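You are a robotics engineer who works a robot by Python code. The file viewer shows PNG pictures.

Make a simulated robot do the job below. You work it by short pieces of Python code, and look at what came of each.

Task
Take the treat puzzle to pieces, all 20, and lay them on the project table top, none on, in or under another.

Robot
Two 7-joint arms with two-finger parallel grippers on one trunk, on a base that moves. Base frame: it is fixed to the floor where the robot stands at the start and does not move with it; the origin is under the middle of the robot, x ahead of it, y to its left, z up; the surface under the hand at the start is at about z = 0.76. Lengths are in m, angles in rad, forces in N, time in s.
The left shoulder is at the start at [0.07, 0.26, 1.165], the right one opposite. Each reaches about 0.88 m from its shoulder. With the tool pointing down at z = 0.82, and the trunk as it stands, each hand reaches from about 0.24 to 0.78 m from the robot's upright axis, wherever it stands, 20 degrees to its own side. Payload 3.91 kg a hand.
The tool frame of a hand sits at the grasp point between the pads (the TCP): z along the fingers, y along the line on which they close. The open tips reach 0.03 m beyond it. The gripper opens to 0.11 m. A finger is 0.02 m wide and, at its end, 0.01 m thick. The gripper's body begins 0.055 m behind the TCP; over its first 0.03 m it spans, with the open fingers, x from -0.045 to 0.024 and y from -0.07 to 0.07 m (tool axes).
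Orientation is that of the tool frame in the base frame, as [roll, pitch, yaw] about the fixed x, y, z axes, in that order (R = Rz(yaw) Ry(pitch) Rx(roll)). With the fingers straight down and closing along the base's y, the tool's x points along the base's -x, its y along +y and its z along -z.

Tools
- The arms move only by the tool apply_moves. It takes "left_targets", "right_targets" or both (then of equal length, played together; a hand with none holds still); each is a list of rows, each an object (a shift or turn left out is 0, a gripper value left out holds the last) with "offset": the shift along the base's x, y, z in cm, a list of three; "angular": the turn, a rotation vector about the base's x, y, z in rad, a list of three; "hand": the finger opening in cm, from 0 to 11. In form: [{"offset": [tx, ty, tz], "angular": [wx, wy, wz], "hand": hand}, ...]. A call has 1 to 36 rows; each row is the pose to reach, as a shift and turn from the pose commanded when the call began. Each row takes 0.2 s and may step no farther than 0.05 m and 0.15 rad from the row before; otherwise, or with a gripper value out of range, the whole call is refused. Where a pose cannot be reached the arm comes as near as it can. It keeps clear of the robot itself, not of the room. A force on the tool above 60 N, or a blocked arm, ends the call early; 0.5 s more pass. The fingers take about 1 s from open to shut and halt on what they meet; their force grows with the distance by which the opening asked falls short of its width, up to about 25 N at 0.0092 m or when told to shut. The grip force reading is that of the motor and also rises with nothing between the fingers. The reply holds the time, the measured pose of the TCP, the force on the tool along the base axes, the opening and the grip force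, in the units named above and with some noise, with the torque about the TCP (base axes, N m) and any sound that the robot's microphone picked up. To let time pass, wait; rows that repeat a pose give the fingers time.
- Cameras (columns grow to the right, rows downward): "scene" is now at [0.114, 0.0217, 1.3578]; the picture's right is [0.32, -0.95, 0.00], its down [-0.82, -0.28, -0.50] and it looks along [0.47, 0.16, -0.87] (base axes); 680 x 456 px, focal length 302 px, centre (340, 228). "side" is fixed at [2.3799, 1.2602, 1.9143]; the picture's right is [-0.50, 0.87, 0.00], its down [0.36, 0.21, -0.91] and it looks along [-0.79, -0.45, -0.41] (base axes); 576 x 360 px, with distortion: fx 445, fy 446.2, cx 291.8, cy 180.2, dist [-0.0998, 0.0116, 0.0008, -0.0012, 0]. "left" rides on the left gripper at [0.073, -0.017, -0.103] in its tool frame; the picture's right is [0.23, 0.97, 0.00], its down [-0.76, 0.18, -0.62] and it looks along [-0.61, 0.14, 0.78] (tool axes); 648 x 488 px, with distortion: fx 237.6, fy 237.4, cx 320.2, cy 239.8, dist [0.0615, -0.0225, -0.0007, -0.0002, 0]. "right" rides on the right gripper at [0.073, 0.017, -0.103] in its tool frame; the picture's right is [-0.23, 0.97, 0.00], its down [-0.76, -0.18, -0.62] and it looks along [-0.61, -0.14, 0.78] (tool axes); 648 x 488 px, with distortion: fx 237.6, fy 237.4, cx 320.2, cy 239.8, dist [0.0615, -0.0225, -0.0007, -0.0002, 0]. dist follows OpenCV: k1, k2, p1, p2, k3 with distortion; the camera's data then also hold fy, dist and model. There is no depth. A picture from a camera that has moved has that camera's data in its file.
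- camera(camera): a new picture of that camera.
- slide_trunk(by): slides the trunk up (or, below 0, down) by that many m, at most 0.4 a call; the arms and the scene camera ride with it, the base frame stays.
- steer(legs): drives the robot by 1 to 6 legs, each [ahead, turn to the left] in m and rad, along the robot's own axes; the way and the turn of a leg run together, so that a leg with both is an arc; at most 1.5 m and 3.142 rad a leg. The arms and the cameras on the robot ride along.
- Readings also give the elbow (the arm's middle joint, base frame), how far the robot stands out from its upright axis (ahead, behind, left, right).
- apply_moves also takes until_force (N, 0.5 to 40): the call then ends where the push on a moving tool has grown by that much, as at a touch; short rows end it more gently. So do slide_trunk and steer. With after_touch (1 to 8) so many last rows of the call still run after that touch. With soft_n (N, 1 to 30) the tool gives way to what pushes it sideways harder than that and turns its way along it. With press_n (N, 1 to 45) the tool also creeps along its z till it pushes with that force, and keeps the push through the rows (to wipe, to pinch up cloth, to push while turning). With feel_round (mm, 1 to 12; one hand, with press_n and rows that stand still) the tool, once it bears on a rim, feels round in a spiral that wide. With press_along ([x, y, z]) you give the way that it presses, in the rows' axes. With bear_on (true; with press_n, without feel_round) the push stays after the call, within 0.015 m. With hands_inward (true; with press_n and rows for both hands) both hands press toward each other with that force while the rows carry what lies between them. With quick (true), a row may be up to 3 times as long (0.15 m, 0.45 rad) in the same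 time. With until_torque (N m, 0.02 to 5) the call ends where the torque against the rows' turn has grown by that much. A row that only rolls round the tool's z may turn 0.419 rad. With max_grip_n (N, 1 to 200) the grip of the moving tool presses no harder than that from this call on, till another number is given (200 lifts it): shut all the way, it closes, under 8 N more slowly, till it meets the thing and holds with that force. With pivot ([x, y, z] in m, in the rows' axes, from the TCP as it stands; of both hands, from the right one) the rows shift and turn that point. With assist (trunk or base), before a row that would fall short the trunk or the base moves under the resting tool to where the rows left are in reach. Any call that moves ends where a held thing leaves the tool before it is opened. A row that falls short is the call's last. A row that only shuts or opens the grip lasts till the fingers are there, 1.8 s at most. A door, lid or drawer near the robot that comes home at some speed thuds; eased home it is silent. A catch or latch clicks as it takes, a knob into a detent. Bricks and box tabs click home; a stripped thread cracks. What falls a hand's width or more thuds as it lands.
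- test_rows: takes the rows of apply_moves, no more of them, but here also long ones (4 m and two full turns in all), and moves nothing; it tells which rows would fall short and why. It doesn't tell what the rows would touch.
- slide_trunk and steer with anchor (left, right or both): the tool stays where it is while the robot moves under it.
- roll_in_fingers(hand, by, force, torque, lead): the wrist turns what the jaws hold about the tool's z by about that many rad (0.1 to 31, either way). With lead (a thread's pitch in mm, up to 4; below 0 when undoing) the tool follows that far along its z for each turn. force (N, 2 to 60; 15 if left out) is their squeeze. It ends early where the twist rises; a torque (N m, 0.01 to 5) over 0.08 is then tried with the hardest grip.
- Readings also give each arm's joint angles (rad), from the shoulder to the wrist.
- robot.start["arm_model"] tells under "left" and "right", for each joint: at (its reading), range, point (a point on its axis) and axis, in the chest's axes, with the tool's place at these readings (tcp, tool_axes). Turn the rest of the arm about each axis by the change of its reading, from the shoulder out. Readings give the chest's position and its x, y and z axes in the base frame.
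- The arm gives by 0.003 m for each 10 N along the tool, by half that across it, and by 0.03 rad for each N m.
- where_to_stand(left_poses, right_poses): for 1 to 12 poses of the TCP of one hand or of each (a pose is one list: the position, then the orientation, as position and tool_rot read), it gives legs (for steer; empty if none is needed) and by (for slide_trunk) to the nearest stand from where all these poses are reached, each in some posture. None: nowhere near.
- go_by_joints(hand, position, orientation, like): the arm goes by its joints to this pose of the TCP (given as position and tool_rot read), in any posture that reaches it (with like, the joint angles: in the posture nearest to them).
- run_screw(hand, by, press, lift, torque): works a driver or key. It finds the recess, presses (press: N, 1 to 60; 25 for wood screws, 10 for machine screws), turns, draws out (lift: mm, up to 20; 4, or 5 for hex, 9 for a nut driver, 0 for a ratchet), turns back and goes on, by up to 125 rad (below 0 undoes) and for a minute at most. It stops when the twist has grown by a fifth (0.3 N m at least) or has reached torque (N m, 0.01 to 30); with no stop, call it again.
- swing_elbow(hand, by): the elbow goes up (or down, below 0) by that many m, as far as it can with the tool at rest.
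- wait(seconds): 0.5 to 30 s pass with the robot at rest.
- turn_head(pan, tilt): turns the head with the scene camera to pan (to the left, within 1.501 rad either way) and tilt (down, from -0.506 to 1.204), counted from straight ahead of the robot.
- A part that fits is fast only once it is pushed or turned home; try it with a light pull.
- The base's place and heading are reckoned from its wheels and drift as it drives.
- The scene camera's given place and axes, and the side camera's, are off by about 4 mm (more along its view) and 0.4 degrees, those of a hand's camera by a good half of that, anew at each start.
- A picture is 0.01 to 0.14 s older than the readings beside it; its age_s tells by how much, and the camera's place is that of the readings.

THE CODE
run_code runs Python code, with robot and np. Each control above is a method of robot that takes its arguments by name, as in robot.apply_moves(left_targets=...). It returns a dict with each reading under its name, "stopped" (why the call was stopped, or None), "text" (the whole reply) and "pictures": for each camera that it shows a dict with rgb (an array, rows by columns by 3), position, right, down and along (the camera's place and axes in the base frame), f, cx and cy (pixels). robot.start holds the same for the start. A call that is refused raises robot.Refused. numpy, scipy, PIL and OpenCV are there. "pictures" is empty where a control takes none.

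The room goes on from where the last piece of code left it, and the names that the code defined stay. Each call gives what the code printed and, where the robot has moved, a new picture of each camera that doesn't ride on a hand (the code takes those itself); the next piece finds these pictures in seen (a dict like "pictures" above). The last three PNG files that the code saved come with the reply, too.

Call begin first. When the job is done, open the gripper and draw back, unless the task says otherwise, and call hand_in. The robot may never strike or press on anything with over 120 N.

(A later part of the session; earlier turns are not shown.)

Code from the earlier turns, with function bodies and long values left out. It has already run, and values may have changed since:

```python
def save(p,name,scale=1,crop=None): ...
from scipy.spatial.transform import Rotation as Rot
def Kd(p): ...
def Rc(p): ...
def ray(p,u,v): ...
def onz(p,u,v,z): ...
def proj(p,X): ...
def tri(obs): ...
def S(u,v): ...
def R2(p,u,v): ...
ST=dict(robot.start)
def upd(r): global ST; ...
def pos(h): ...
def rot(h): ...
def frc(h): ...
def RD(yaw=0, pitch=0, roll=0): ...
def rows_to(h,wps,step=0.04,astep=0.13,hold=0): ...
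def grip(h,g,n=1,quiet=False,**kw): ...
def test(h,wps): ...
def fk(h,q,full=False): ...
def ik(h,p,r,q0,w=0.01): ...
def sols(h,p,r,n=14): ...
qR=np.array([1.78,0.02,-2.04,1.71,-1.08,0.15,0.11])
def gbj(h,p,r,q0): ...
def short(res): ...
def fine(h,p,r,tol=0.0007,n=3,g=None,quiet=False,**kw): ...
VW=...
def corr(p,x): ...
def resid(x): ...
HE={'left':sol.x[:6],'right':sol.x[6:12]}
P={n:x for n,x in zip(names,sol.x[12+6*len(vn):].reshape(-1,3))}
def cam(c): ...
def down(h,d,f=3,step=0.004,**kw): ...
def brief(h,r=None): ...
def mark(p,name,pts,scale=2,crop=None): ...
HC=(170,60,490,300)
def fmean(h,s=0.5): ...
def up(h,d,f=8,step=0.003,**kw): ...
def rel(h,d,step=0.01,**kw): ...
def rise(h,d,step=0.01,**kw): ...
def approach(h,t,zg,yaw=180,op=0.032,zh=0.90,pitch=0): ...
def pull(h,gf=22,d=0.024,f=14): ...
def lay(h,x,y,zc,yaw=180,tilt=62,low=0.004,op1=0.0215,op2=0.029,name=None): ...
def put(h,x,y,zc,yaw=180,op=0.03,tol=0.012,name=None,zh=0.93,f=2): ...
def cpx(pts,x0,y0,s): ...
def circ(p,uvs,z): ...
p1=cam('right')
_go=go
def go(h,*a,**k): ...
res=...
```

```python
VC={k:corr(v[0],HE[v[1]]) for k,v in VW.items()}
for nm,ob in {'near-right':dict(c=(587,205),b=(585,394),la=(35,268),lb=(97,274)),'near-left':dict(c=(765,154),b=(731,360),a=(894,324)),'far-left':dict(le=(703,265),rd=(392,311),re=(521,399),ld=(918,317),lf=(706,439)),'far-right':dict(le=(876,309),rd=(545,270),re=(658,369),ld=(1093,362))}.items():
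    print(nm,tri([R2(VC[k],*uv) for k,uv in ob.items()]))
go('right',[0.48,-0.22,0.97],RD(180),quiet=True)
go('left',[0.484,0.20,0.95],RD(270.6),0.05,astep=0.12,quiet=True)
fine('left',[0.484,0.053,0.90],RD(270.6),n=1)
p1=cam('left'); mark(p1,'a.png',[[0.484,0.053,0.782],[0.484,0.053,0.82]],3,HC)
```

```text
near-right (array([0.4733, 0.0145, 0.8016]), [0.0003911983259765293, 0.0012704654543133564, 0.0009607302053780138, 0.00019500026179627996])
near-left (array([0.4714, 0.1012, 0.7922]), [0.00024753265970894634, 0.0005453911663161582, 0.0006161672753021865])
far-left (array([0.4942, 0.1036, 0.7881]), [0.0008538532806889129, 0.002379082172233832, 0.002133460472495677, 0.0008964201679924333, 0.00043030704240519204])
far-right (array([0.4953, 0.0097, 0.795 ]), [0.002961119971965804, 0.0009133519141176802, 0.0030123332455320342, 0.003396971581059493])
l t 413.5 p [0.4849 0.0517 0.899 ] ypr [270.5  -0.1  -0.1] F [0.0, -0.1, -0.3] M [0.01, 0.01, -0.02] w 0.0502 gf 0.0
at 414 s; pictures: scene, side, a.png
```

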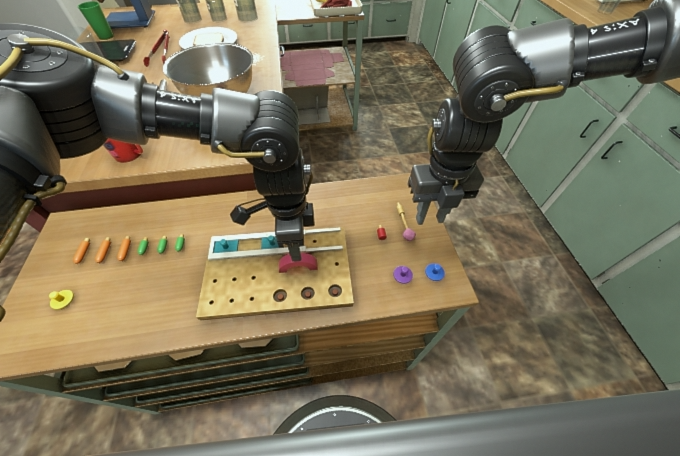

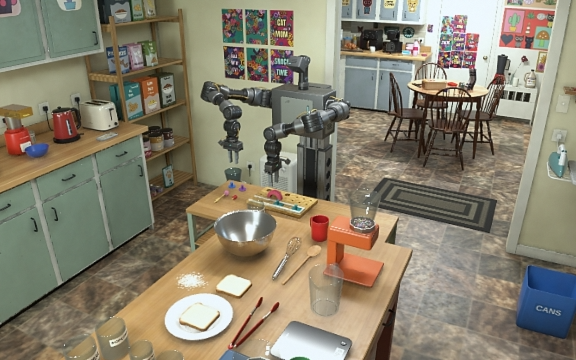

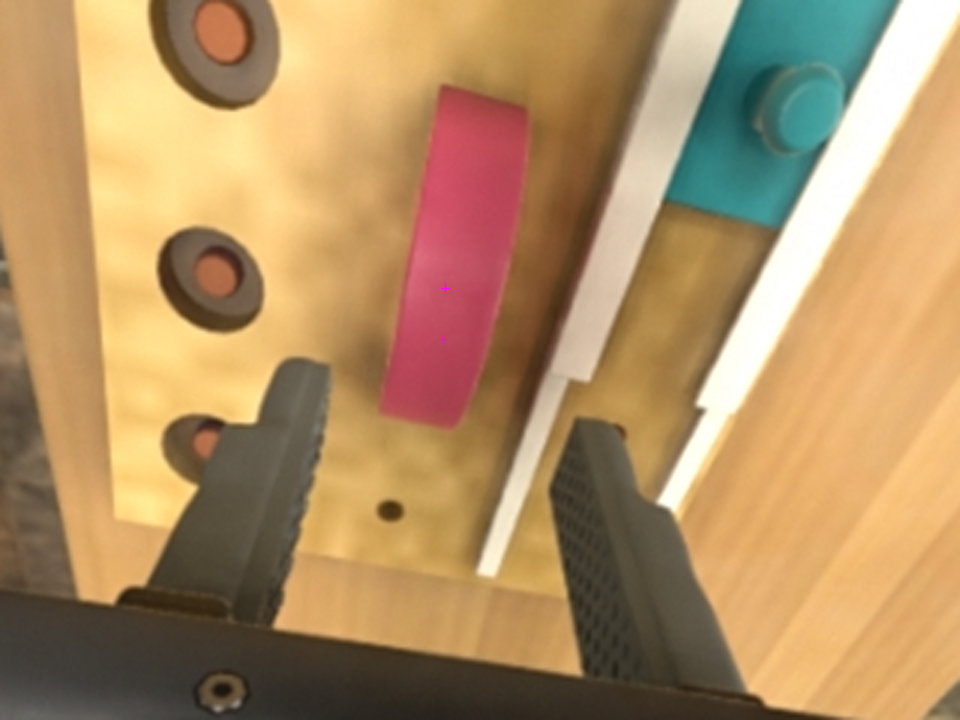

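```python
approach('left',[0.4838,0.055],0.828,yaw=270.6,op=0.04)
p1=cam('left'); mark(p1,'a.png',[P['teal1']],3,HC)
grip('left',0.0,max_grip_n=25); fmean('left')
for i in range(4):
    res=up('left',0.002,12,0.001); f=fmean('left')
    if res['stopped'] or abs(f[2])>14: break
p1=cam('left'); mark(p1,'b.png',[P['teal1']],3,HC)
```

```text
l t 420.1 p [0.4846 0.0557 0.8278] ypr [270.6   0.1  -0.3] F [0.5, 0.2, 0.4] M [-0.01, 0.01, 0.01] w 0.0396 gf 0.0 
l t 420.9 p [0.4843 0.0556 0.8275] ypr [270.5   0.1  -0.4] F [-1.0, -0.3, 0.2] M [-0.01, 0.06, -0.02] w 0.0234 gf 25.1 
l t 421.4 p [0.4844 0.0556 0.8275] ypr [270.5   0.1  -0.4] F [-1.0, 0.2, 1.2] M [0.01, 0.05, -0.05] w 0.0234 gf 25.5 
l t 422.2 p [0.4842 0.056  0.8288] ypr [270.5   0.1  -0.3] F [-0.2, 0.9, 0.0] M [-0.03, 0.01, -0.06] w 0.0234 gf 25.0 
l t 422.7 p [0.4842 0.056  0.8289] ypr [270.5   0.1  -0.3] F [-0.3, -0.4, -0.6] M [0.02, 0.05, -0.01] w 0.0234 gf 24.6 
l t 423.4 p [0.4842 0.0556 0.8293] ypr [270.6   0.1  -0.3] F [-0.9, 1.4, -1.5] M [0.04, -0.01, 0.0] w 0.0234 gf 25.5 
l t 423.9 p [0.4833 0.0554 0.8309] ypr [270.6   0.1  -0.3] F [-0.5, 0.4, -0.9] M [0.04, 0.01, 0.0] w 0.0234 gf 24.8 
l t 424.8 p [0.4831 0.0554 0.834 ] ypr [270.6   0.1  -0.3] F [-0.6, 0.4, -0.4] M [-0.03, 0.03, 0.01] w 0.0234 gf 24.8 
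l t 425.4 p [0.4831 0.0554 0.8341] ypr [270.6   0.1  -0.3] F [-0.6, 0.5, -0.2] M [0.0, 0.0, -0.01] w 0.0234 gf 25.1 
l t 426.1 p [0.4831 0.0563 0.8362] ypr [270.6   0.1  -0.3] F [-0.7, -0.6, -0.8] M [0.0, 0.01, 0.0] w 0.0234 gf 24.8 
l t 426.7 p [0.4831 0.0563 0.8362] ypr [270.6   0.1  -0.3] F [-0.8, 0.4, 0.0] M [0.03, 0.0, -0.02] w 0.0234 gf 25.0
at 427 s; pictures: scene, side, a.png, b.png
```

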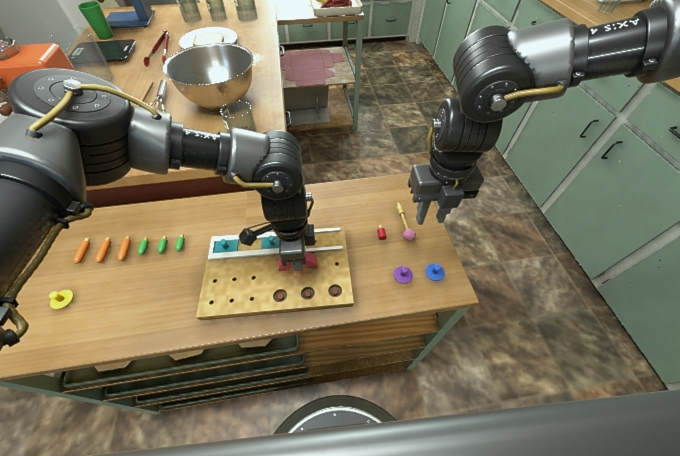

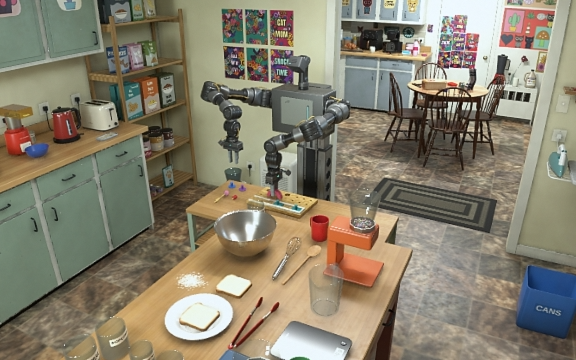

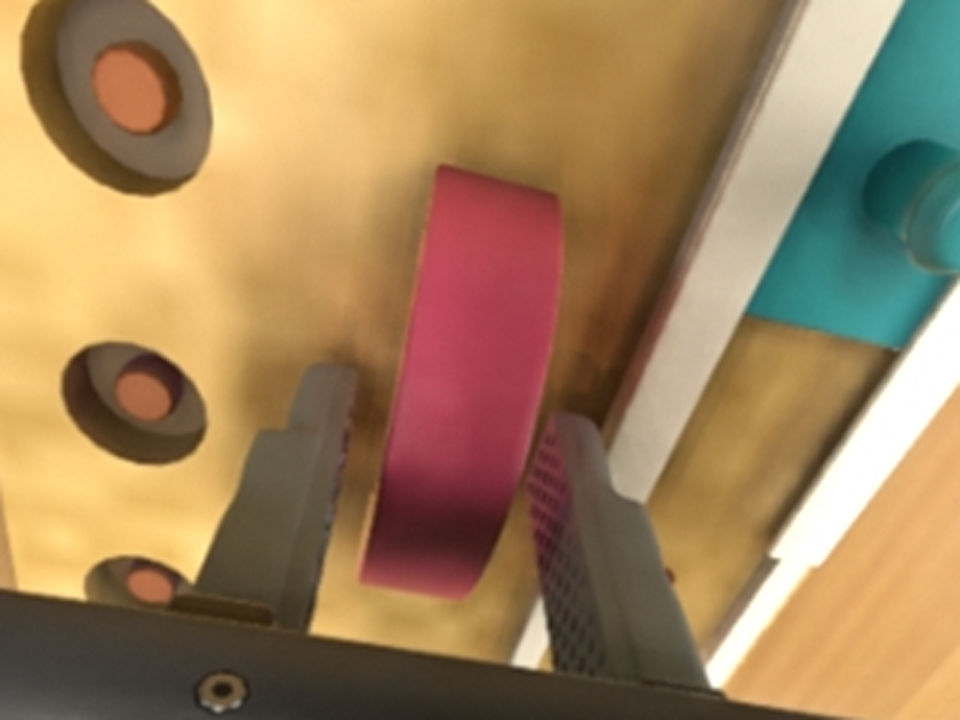

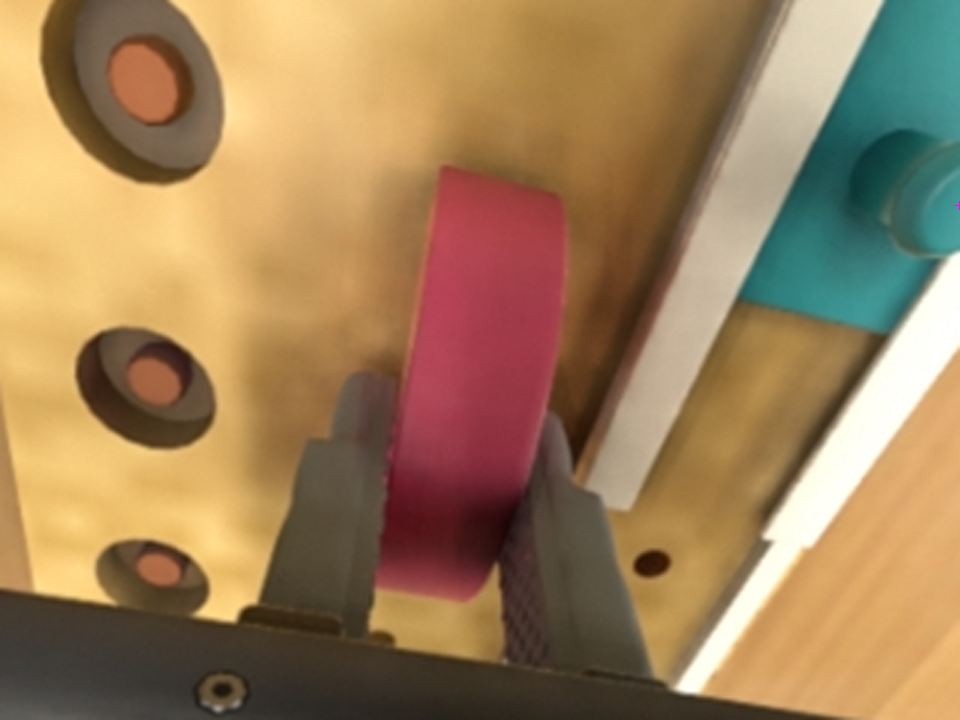

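```python
res=up('left',0.02,8,0.002); assert not res['stopped']
rise('left',0.08,0.02)
go('left',[0.47,0.30,0.96],RD(270.6),hold=1)
upd(robot.turn_head(pan=0.25,tilt=1.0))
s2=cam('scene'); u,v=proj(s2,pos('left')+[0.0,0,-0.03])[0].astype(int); save(s2,'a.png',4,(200,100,500,320))
s3=cam('side'); u,v=proj(s3,pos('left'))[0].astype(int); save(s3,'b.png',10,(u-30,v-30,u+30,v+30))
```

```text
l t 429.1 p [0.4834 0.0554 0.8556] ypr [270.6   0.1  -0.3] F [0.0, 0.1, -0.8] M [0.02, -0.01, 0.0] w 0.0234 gf 25.1 
l t 432.6 p [0.4719 0.2995 0.9598] ypr [270.6  -0.2  -0.2] F [0.0, -0.8, 0.4] M [0.02, 0.01, -0.01] w 0.0234 gf 25.6
at 434 s; pictures: scene, side, a.png, b.png
```

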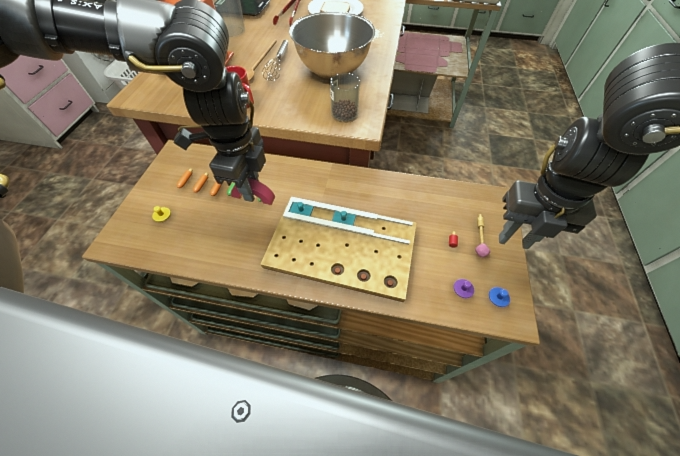

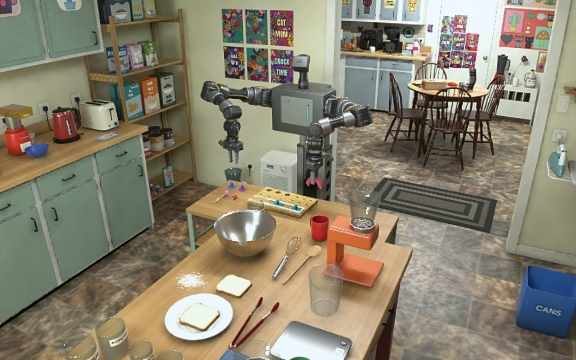

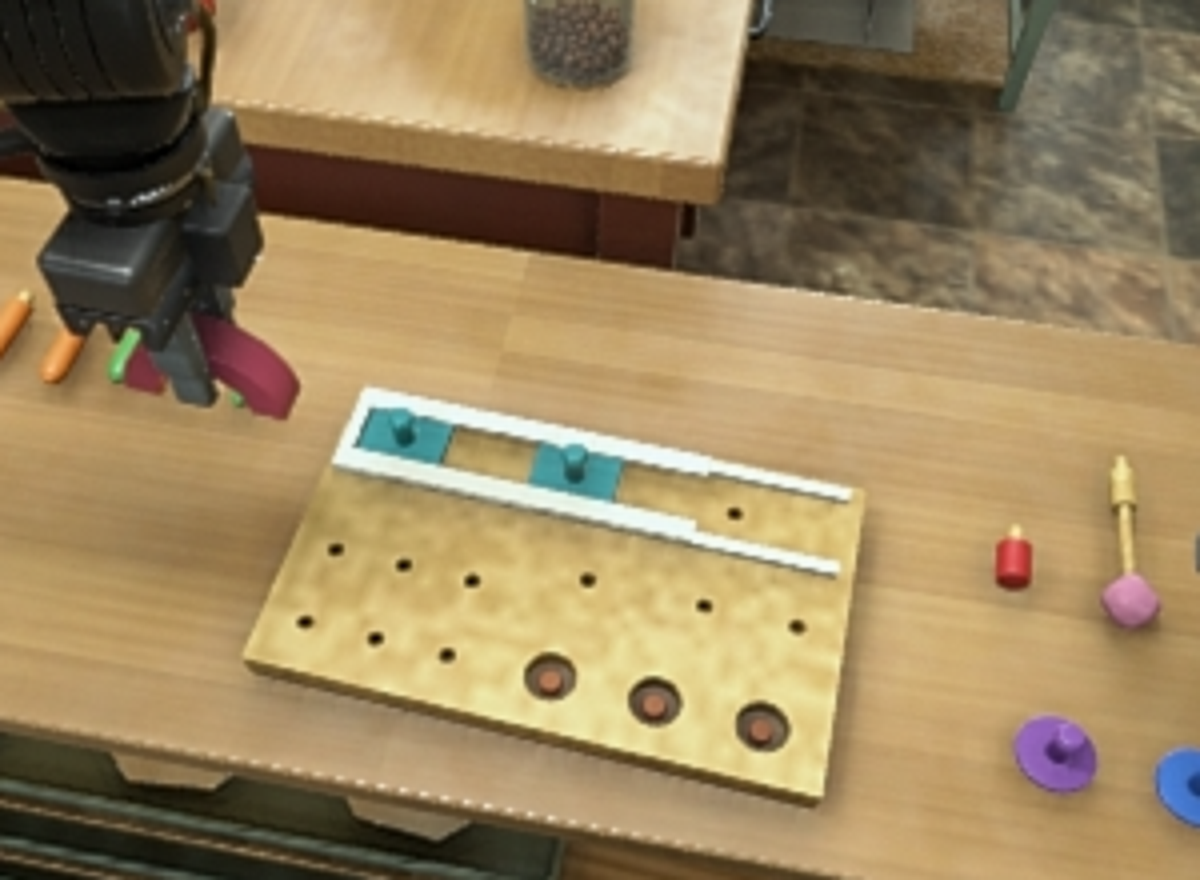

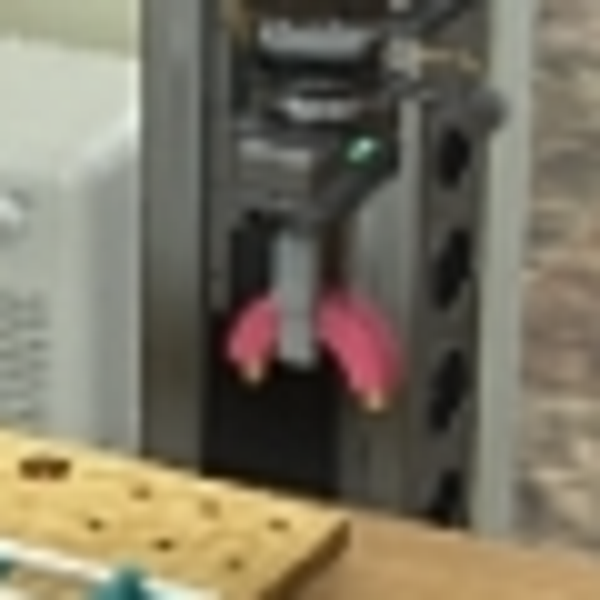

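```python
RA=Rot.from_euler('y',-45,degrees=True)*RD(270)
print(RA.as_matrix())
t=test('left',[([0.45,0.47,0.93],RA),([0.45,0.47,0.80],RA),([0.39,0.47,0.80],RA),([0.39,0.47,0.9],RA)])
if 'every row' in t['text']:
    go('left',[0.45,0.47,0.93],RA,astep=0.1,hold=1)
    go('left',[0.45,0.47,0.825],RA,step=0.02,hold=1)
    down('left',0.026,2,0.002)
    print(ST['left_joint angles'],ST['left_elbow'])
    mark(cam('left'),'a.png',[],3,HC)
```

```text
[[ 0.      0.7071  0.7071]
 [ 1.     -0.      0.    ]
 [ 0.      0.7071 -0.7071]]
every row is in reach
l t 436.1 p [0.45  0.471 0.928] ypr [270.2  -0.3  44.7] F [0.4, 0.5, 0.7] M [0.0, 0.03, -0.02] w 0.0234 gf 25.1 
l t 437.9 p [0.4491 0.4705 0.8268] ypr [269.7   0.3  45. ] F [-0.2, -0.7, -0.4] M [-0.01, 0.01, 0.0] w 0.0234 gf 24.4 
l t 441.3 p [0.4484 0.47   0.8024] ypr [269.5   0.2  45. ] F [0.5, 0.3, 0.7] M [-0.05, -0.02, 0.01] w 0.0234 gf 25.8 STOP: stopped in row 13 (left hand): the force on the tool changed by as much as was asked; the commanded pose now l
[1.194, 1.326, -2.213, 1.981, 0.269, -0.62, -0.017] [0.1701, 0.6187, 1.1627]
at 441 s; pictures: scene, side, a.png
```

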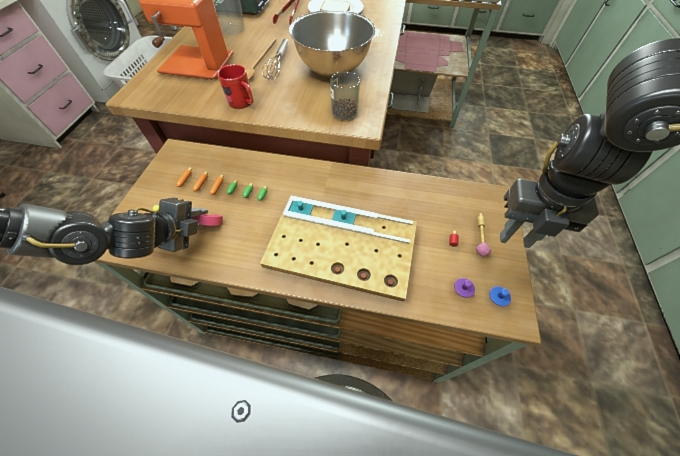

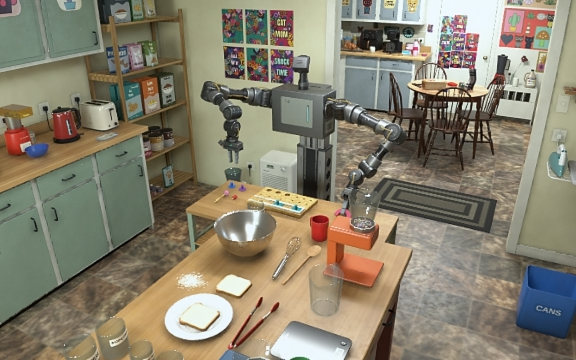

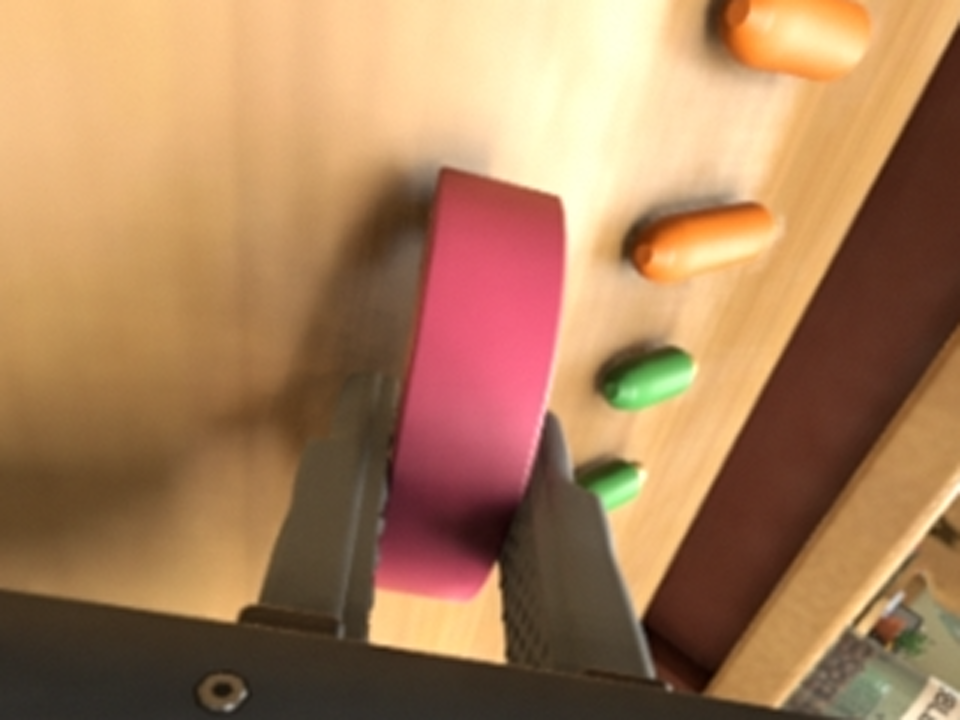

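```python
rows=[{'offset':[0.07*i,0,0.07*i],'hand':2.34+0.3*i+0.1} for i in range(1,6)]
upd(robot.apply_moves(left_targets=rows+[rows[-1]])); brief('left')
mark(cam('left'),'a.png',[],2,HC)
rows=[{'offset':[-0.25*i,0,0]} for i in range(1,17)]
upd(robot.apply_moves(left_targets=rows,until_force=4)); brief('left')
mark(cam('left'),'b.png',[],2,HC)
```

```text
l t 442.6 p [0.4527 0.4699 0.8054] ypr [269.5   0.1  45. ] F [0.4, 0.2, -0.5] M [-0.05, -0.01, -0.01] w 0.0397 gf 0.6 
l t 446.4 p [0.4118 0.4699 0.807 ] ypr [269.5   0.1  45. ] F [0.0, 0.5, 0.0] M [0.0, 0.0, -0.02] w 0.0395 gf 0.0
at 446 s; pictures: scene, side, a.png, b.png
```

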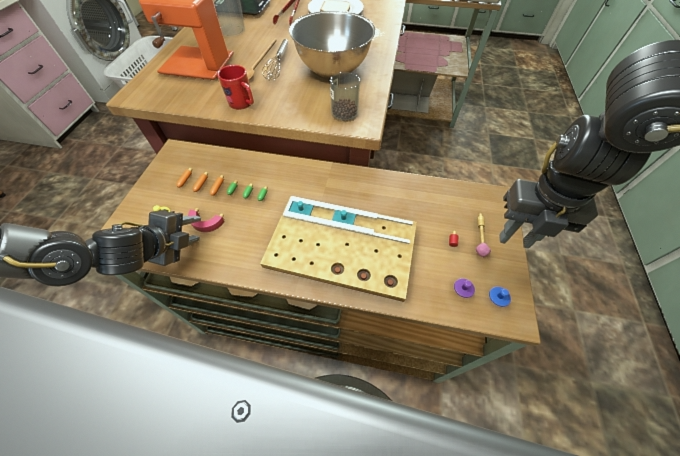

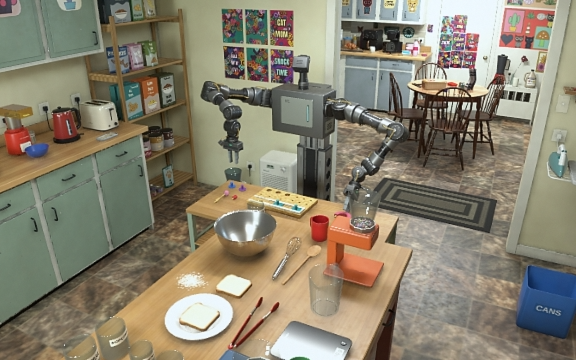

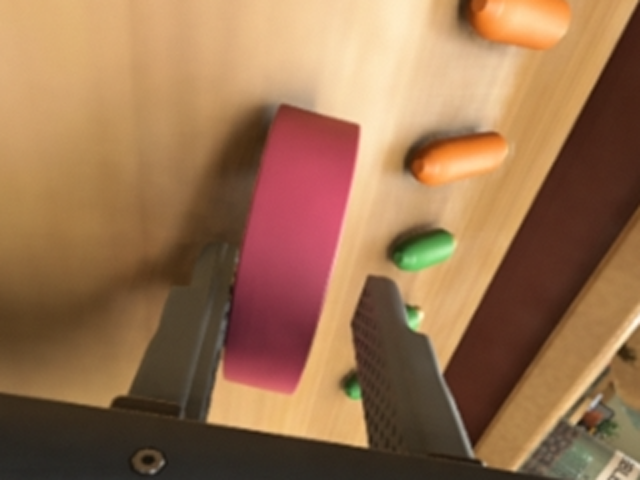

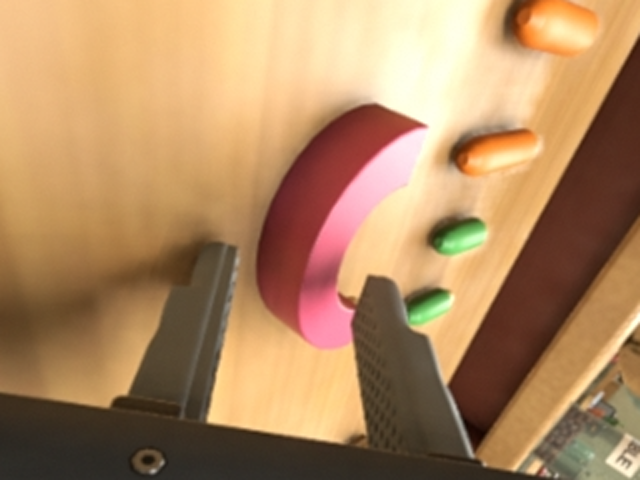

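```python
rel('left',[-0.015,0,0.015],step=0.008,quiet=True); rise('left',0.11,0.03)
go('left',[0.50,0.33,0.95],RD(180.6),0.032,astep=0.12,quiet=True)
approach('left',P['teal1'],0.823,yaw=180.6)
mark(cam('left'),'a.png',[P['teal1']],2,HC)
grip('left',0.0,max_grip_n=10); fmean('left')
TD=np.array([0.0106,-1,0])
def slide(h,d,f=5,step=0.005):
    n=int(np.ceil(d/step)); rows=[{'offset':[float(x) for x in TD*100*d*(i+1)/n]} for i in range(n)]
    res=upd(robot.apply_moves(**{h+'_targets':rows},until_force=f)); brief(h); return res
res=slide('left',0.06)
mark(cam('left'),'b.png',[P['teal1'],P['lipn'],P['lipf']],2,HC)
```

```text
l t 458.7 p [0.554  0.1202 0.8235] ypr [180.5   0.    0.1] F [0.0, 0.0, 0.8] M [0.03, -0.01, 0.02] w 0.0315 gf 0.1 
l t 460.0 p [0.5541 0.1199 0.8233] ypr [181.   -0.1   0.1] F [-0.5, 0.0, 0.1] M [-0.01, -0.01, 0.02] w 0.0169 gf 8.8 
l t 460.5 p [0.5541 0.1198 0.8233] ypr [181.   -0.1  -0. ] F [0.5, 0.5, -0.4] M [0.01, -0.03, 0.01] w 0.0169 gf 9.0 
l t 463.4 p [0.5533 0.0584 0.8232] ypr [181.   -0.1  -0. ] F [-0.4, 0.2, 0.6] M [-0.02, -0.01, 0.03] w 0.0169 gf 8.5
at 463 s; pictures: scene, side, a.png, b.png
```

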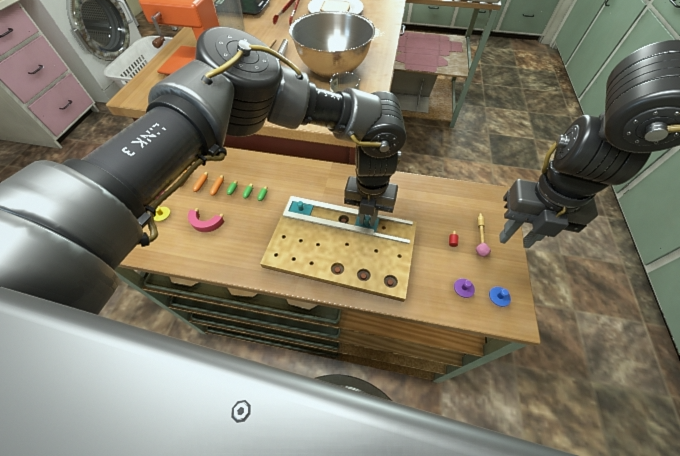

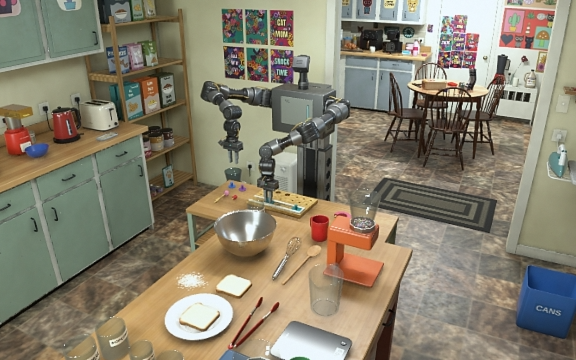

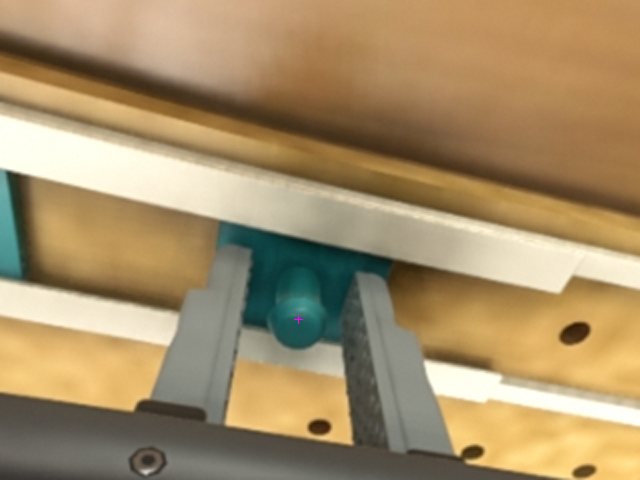

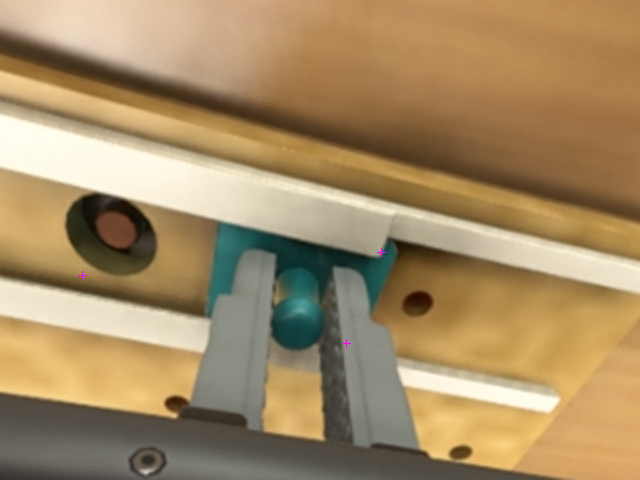

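```python
res=slide('left',0.057); assert not res['stopped']
mark(cam('left'),'a.png',[P['lipn'],P['lipf']],2,HC)
grip('left',0.0,n=2,max_grip_n=18)
res=up('left',0.02,4,0.002); assert not res['stopped']
rise('left',0.08,0.02)
put('left',0.385,0.56,0.801,name='b.png')
```

```text
l t 466.2 p [0.5561 0.0042 0.8229] ypr [181.1  -0.1  -0. ] F [-1.4, 0.2, 1.2] M [0.03, 0.0, -0.05] w 0.0169 gf 8.1 
l t 466.9 p [0.5561 0.0041 0.8229] ypr [181.1  -0.1  -0. ] F [-0.3, -0.2, 1.5] M [-0.01, 0.01, -0.03] w 0.0165 gf 14.2 
l t 469.3 p [0.555  0.0023 0.8443] ypr [181.1  -0.1  -0. ] F [0.4, -0.4, -0.5] M [-0.01, 0.01, -0.01] w 0.0165 gf 14.5 
l t 479.0 p [0.3837 0.5611 0.7984] ypr [180.    0.2  -0.1] F [0.2, 0.8, 0.3] M [-0.02, 0.04, -0.02] w 0.0165 gf 14.3 STOP: stopped in row 14 (left hand): the force on the tool changed by as much as was asked; the commanded pose now l
at 483 s; pictures: scene, side, a.png, b.png
```

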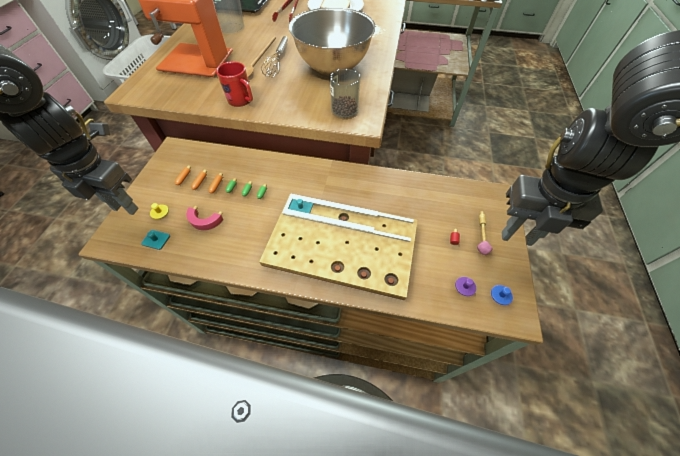

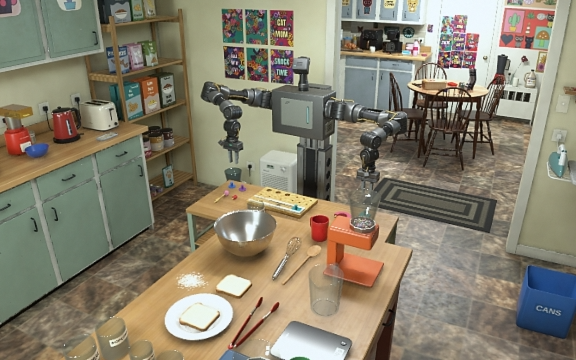

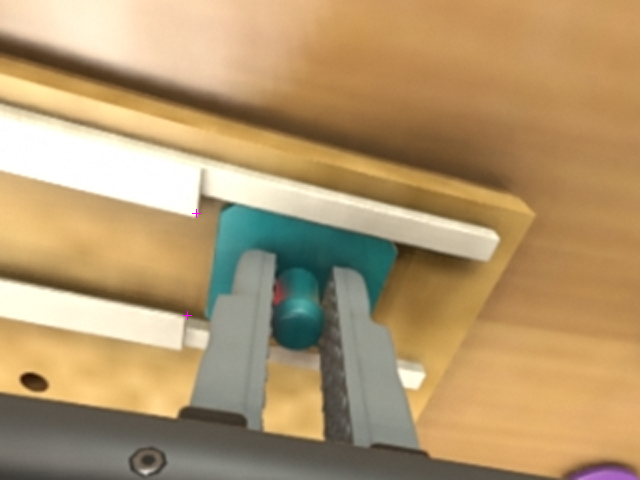

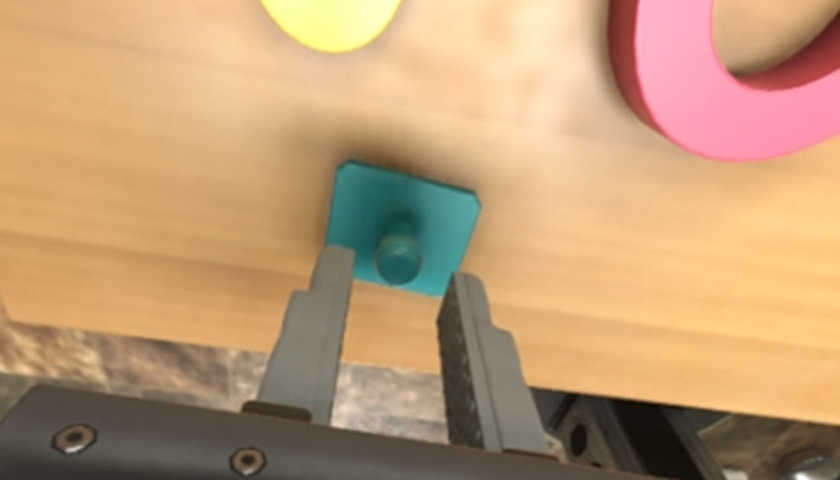

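```python
go('left',[0.50,0.33,0.93],RD(180.6),0.032,quiet=True)
approach('left',P['teal2'],0.823,yaw=180.6)
grip('left',0.0,max_grip_n=10); fmean('left')
res=slide('left',0.06)
mark(cam('left'),'a.png',[P['teal2']],3,HC)
```

```text
l t 491.3 p [0.5524 0.2355 0.8229] ypr [180.6  -0.3   0.1] F [1.3, -0.3, -0.2] M [0.07, 0.02, -0.03] w 0.0316 gf 0.1 
l t 492.6 p [0.5526 0.235  0.8226] ypr [180.5  -0.3   0.1] F [-0.3, -0.2, 0.9] M [0.0, 0.01, -0.04] w 0.0169 gf 8.2 
l t 493.1 p [0.5526 0.235  0.8226] ypr [180.5  -0.3   0.1] F [-0.6, -0.2, -0.2] M [-0.06, 0.02, 0.0] w 0.0169 gf 8.6 
l t 496.0 p [0.5529 0.1751 0.823 ] ypr [180.5  -0.3   0.1] F [-0.2, 0.7, 0.7] M [-0.01, 0.0, -0.01] w 0.0169 gf 8.9
at 496 s; pictures: scene, side, a.png
```

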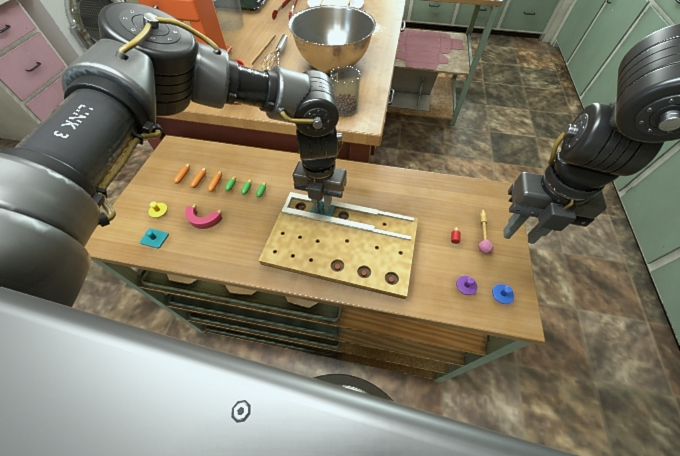

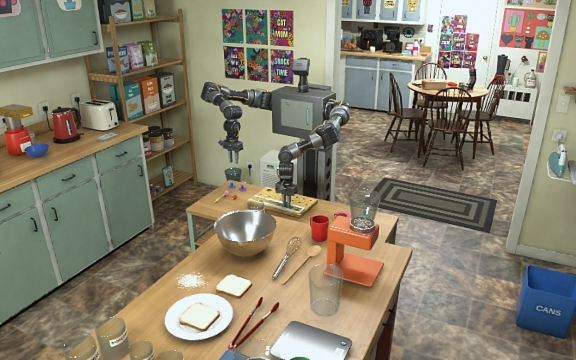

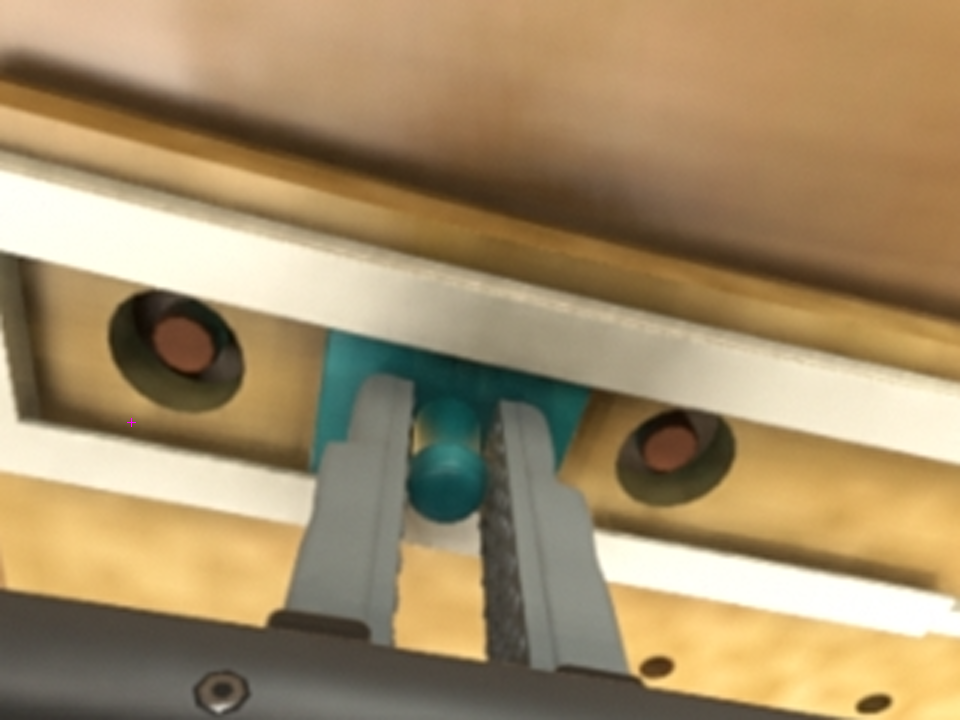

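```python
res=slide('left',0.09); assert not res['stopped']
res=slide('left',pos('left')[1]-0.003); assert not res['stopped']
grip('left',0.0,n=2,max_grip_n=18)
res=up('left',0.02,4,0.002); assert not res['stopped']
rise('left',0.08,0.02)
put('left',0.38,0.48,0.801)
go('left',[0.50,0.30,0.93],RD(180),0.08,quiet=True)
fine('left',[0.515,0.245,0.85],RD(180),n=1); w3=cam('left'); save(w3,'a.png',5,(240,40,420,190))
fine('left',[0.515,0.13,0.85],RD(180),n=1); w4=cam('left'); save(w4,'b.png',5,(240,40,420,190))
fine('left',[0.55,0.155,0.85],RD(180),n=1); w5=cam('left'); save(w5,'c.png',3,HC)
```

```text
l t 500.1 p [0.5544 0.0856 0.8238] ypr [180.5  -0.4   0.1] F [-0.2, -0.4, -0.3] M [-0.02, 0.01, -0.01] w 0.0169 gf 8.7 
l t 503.9 p [0.5545 0.0015 0.8238] ypr [180.5  -0.3  -0. ] F [-0.1, -0.6, -0.5] M [-0.01, 0.03, -0.01] w 0.0169 gf 8.9 
l t 504.4 p [0.5546 0.0014 0.8234] ypr [180.5  -0.3  -0. ] F [-0.6, 0.6, 0.8] M [-0.02, 0.0, -0.02] w 0.0166 gf 14.2 
l t 506.7 p [0.5551 0.0016 0.8437] ypr [180.5  -0.3  -0. ] F [0.3, -0.2, -1.2] M [0.01, 0.0, 0.01] w 0.0166 gf 15.0 
l t 515.8 p [0.3777 0.4791 0.7982] ypr [180.    0.1  -0. ] F [0.6, -0.2, 0.3] M [-0.02, 0.02, 0.01] w 0.0166 gf 14.5 STOP: stopped in row 13 (left hand): the force on the tool changed by as much as was asked; the commanded pose now l
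l t 522.8 p [0.5144 0.246  0.8512] ypr [180.    0.1   0. ] F [0.4, -0.3, -0.7] M [0.03, -0.01, 0.04] w 0.08 gf 0.1 
l t 524.8 p [0.5135 0.129  0.85  ] ypr [180.1  -0.2  -0.5] F [0.0, -0.5, -0.1] M [-0.05, 0.01, 0.0] w 0.08 gf 0.0 
l t 526.1 p [0.5502 0.1552 0.8507] ypr [179.8   0.    0.1] F [-0.1, 0.3, 0.5] M [-0.02, 0.02, 0.0] w 0.08 gf 0.0
at 526 s; pictures: scene, side, a.png, b.png, c.png
```

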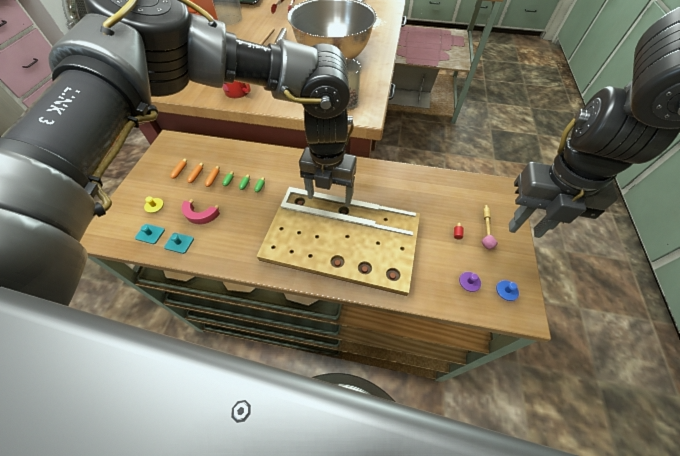

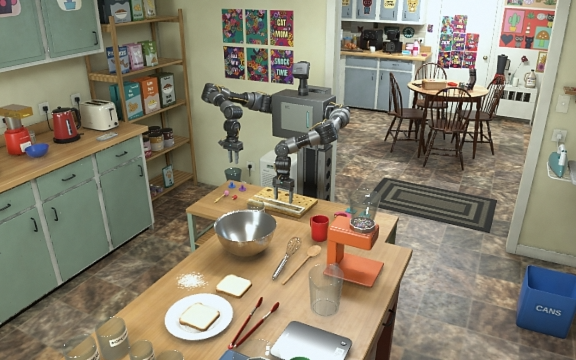

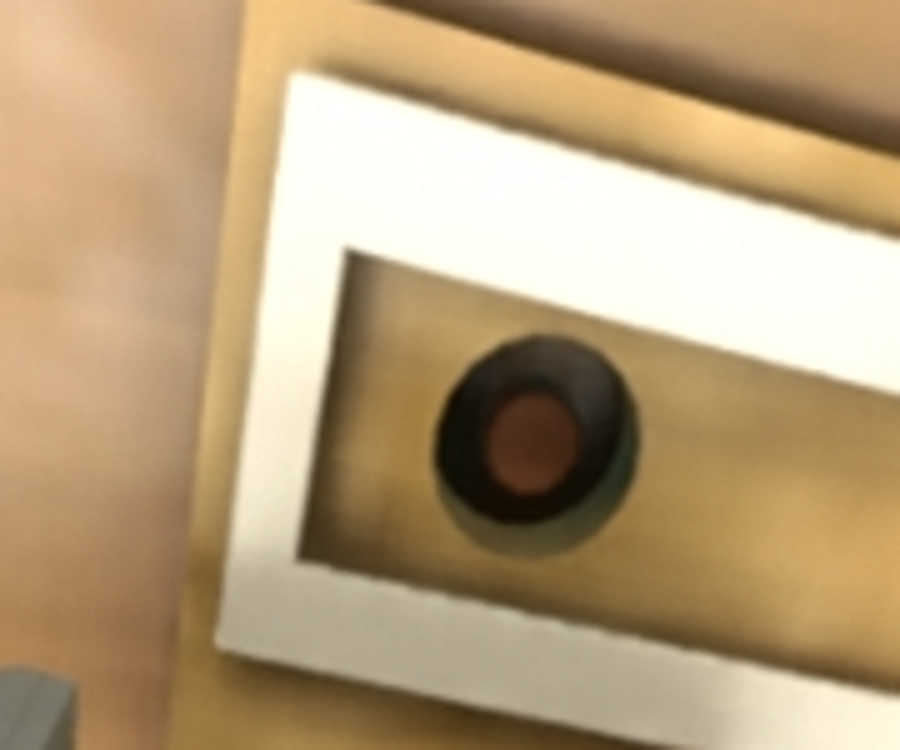

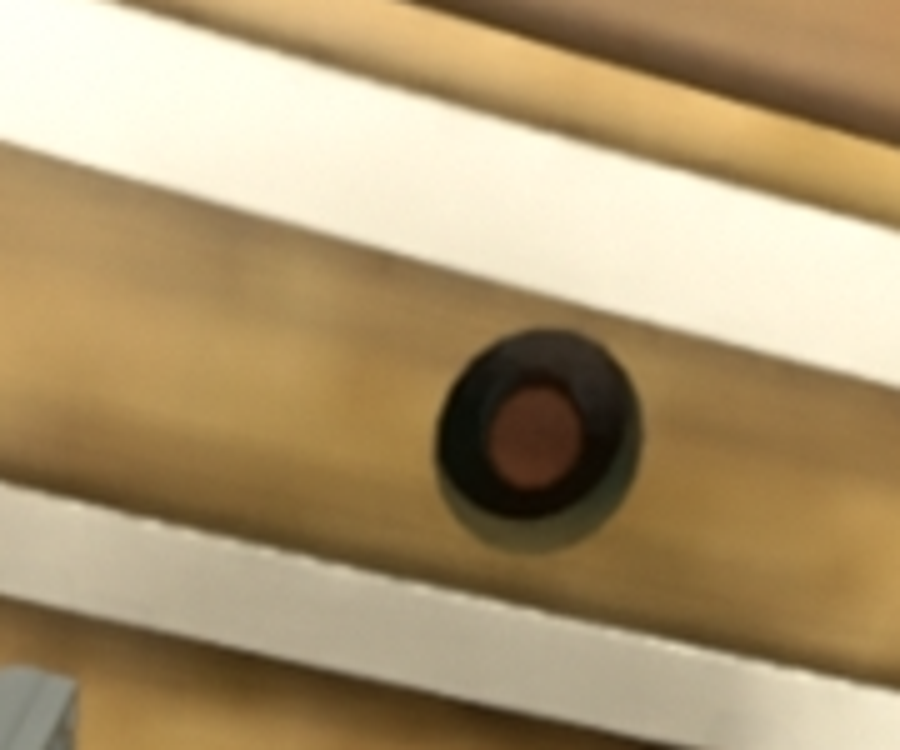

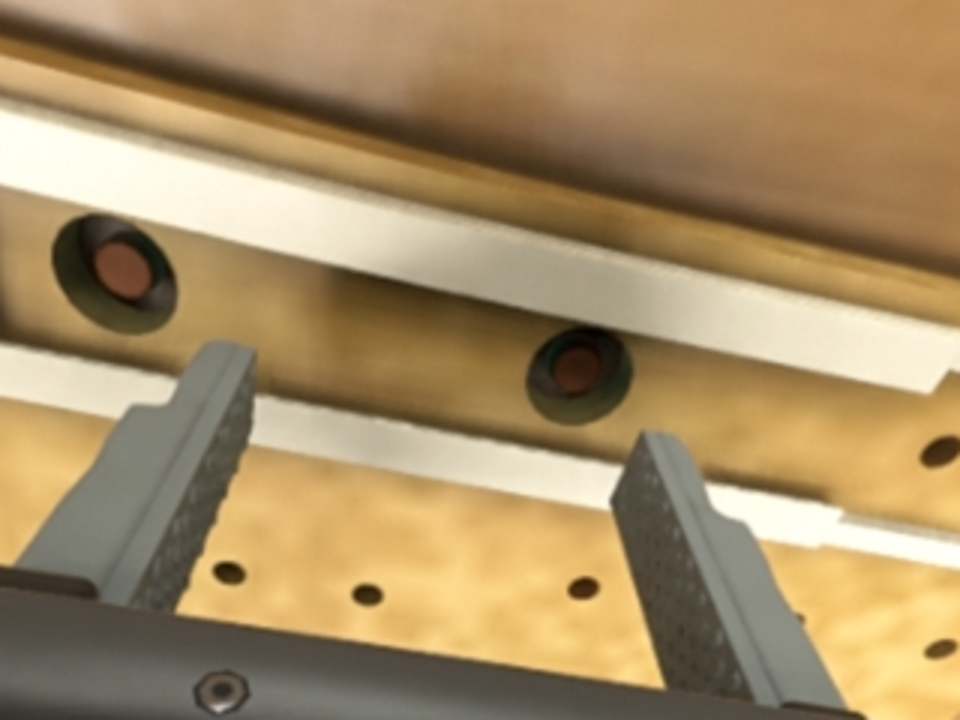

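```python
rim3=cpx([(548,334),(640,438),(528,559),(434,452),(470,368),(615,365),(605,525),(460,528)],240,40,5)
tr3=cpx([(533,391),(579,443),(531,495),(486,443)],240,40,5)
rim4=cpx([(552,328),(643,432),(530,555),(436,447),(472,362),(618,360),(608,520),(462,523)],240,40,5)
tr4=cpx([(537,385),(582,437),(535,489),(489,437)],240,40,5)
rim5=cpx([(585,327),(634,372),(577,425),(526,380)],170,60,3); tr5=cpx([(575,346),(598,370),(574,394),(551,370)],170,60,3)
print(circ(w3,rim3,0.782),circ(w4,rim4,0.782),circ(w5,rim5,0.782))
for z in [0.779,0.777,0.775,0.773]: print(z,circ(w3,tr3,z),circ(w4,tr4,z),circ(w5,tr5,z))
for uv in [(345,248),(297,561),(290,72),(217,645)]: print(onz(w3,*cpx([uv],240,40,5)[0],0.792))
print(ST['chest position'],ST['trunk travel left (down, up)'])
```

```text
(array([0.5525, 0.2345]), np.float64(0.02762126729240784)) (array([0.5522, 0.1197]), np.float64(0.027615923248704113)) (array([0.5538, 0.1194]), np.float64(0.027523850982271128))
0.779 (array([0.5528, 0.2349]), np.float64(0.012799588326143049)) (array([0.5526, 0.1201]), np.float64(0.012711930415902606)) (array([0.5543, 0.1206]), np.float64(0.012896972636513935))
0.777 (array([0.5523, 0.2346]), np.float64(0.012945622383186662)) (array([0.5521, 0.1198]), np.float64(0.012857147262693562)) (array([0.5535, 0.12  ]), np.float64(0.013045045931234178))
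0.775 (array([0.5519, 0.2343]), np.float64(0.01309165644013579)) (array([0.5517, 0.1195]), np.float64(0.013002364109366787)) (array([0.5527, 0.1194]), np.float64(0.013193119225899457))
0.773 (array([0.5515, 0.234 ]), np.float64(0.013237690497054373)) (array([0.5513, 0.1192]), np.float64(0.013147580956121452)) (array([0.5518, 0.1188]), np.float64(0.01334119252055607))
[0.5703 0.264  0.792 ]
[0.5347 0.2634 0.792 ]
[0.584  0.2727 0.792 ]
[0.5207 0.2723 0.792 ]
[-0.0007, 0.0001, 1.1891] [-0.701, 0.239]
at 526 s; pictures: none, as the robot has not moved
```

```python
WY=np.array([0.4147,0.0988]); WP=np.array([0.4153,0.0365]); WB=np.array([0.416,-0.0257])
def ring(c,d,z,n=12): return [[c[0]+d/2*np.cos(a),c[1]+d/2*np.sin(a),z] for a in np.linspace(0,2*np.pi,n,endpoint=False)]
R9=RD(270.6)
rise('left',0.03)
go('left',[0.42,0.12,0.88],R9,0.045,astep=0.12,quiet=True)
fine('left',[WY[0]-0.002-0.0225,WY[1],0.835],R9,n=2)
p1=cam('left'); mark(p1,'a.png',ring(WY,0.032,0.782),5,(250,120,430,260))
go('left',[WY[0]-0.002-0.0225,WY[1],0.816],R9,step=0.004,hold=2)
p1=cam('left'); mark(p1,'b.png',ring(WY,0.032,0.782),5,(250,120,430,260))
```

```text
l t 532.3 p [0.3896 0.0991 0.8339] ypr [270.5   0.2   0.1] F [-0.6, 0.8, 0.3] M [0.01, 0.0, 0.0] w 0.0449 gf 0.2 
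l t 533.8 p [0.3894 0.0983 0.8173] ypr [270.5  -0.3   0.3] F [-1.2, 0.7, -0.1] M [-0.03, 0.0, 0.01] w 0.0449 gf 0.1
at 534 s; pictures: scene, side, a.png, b.png
```

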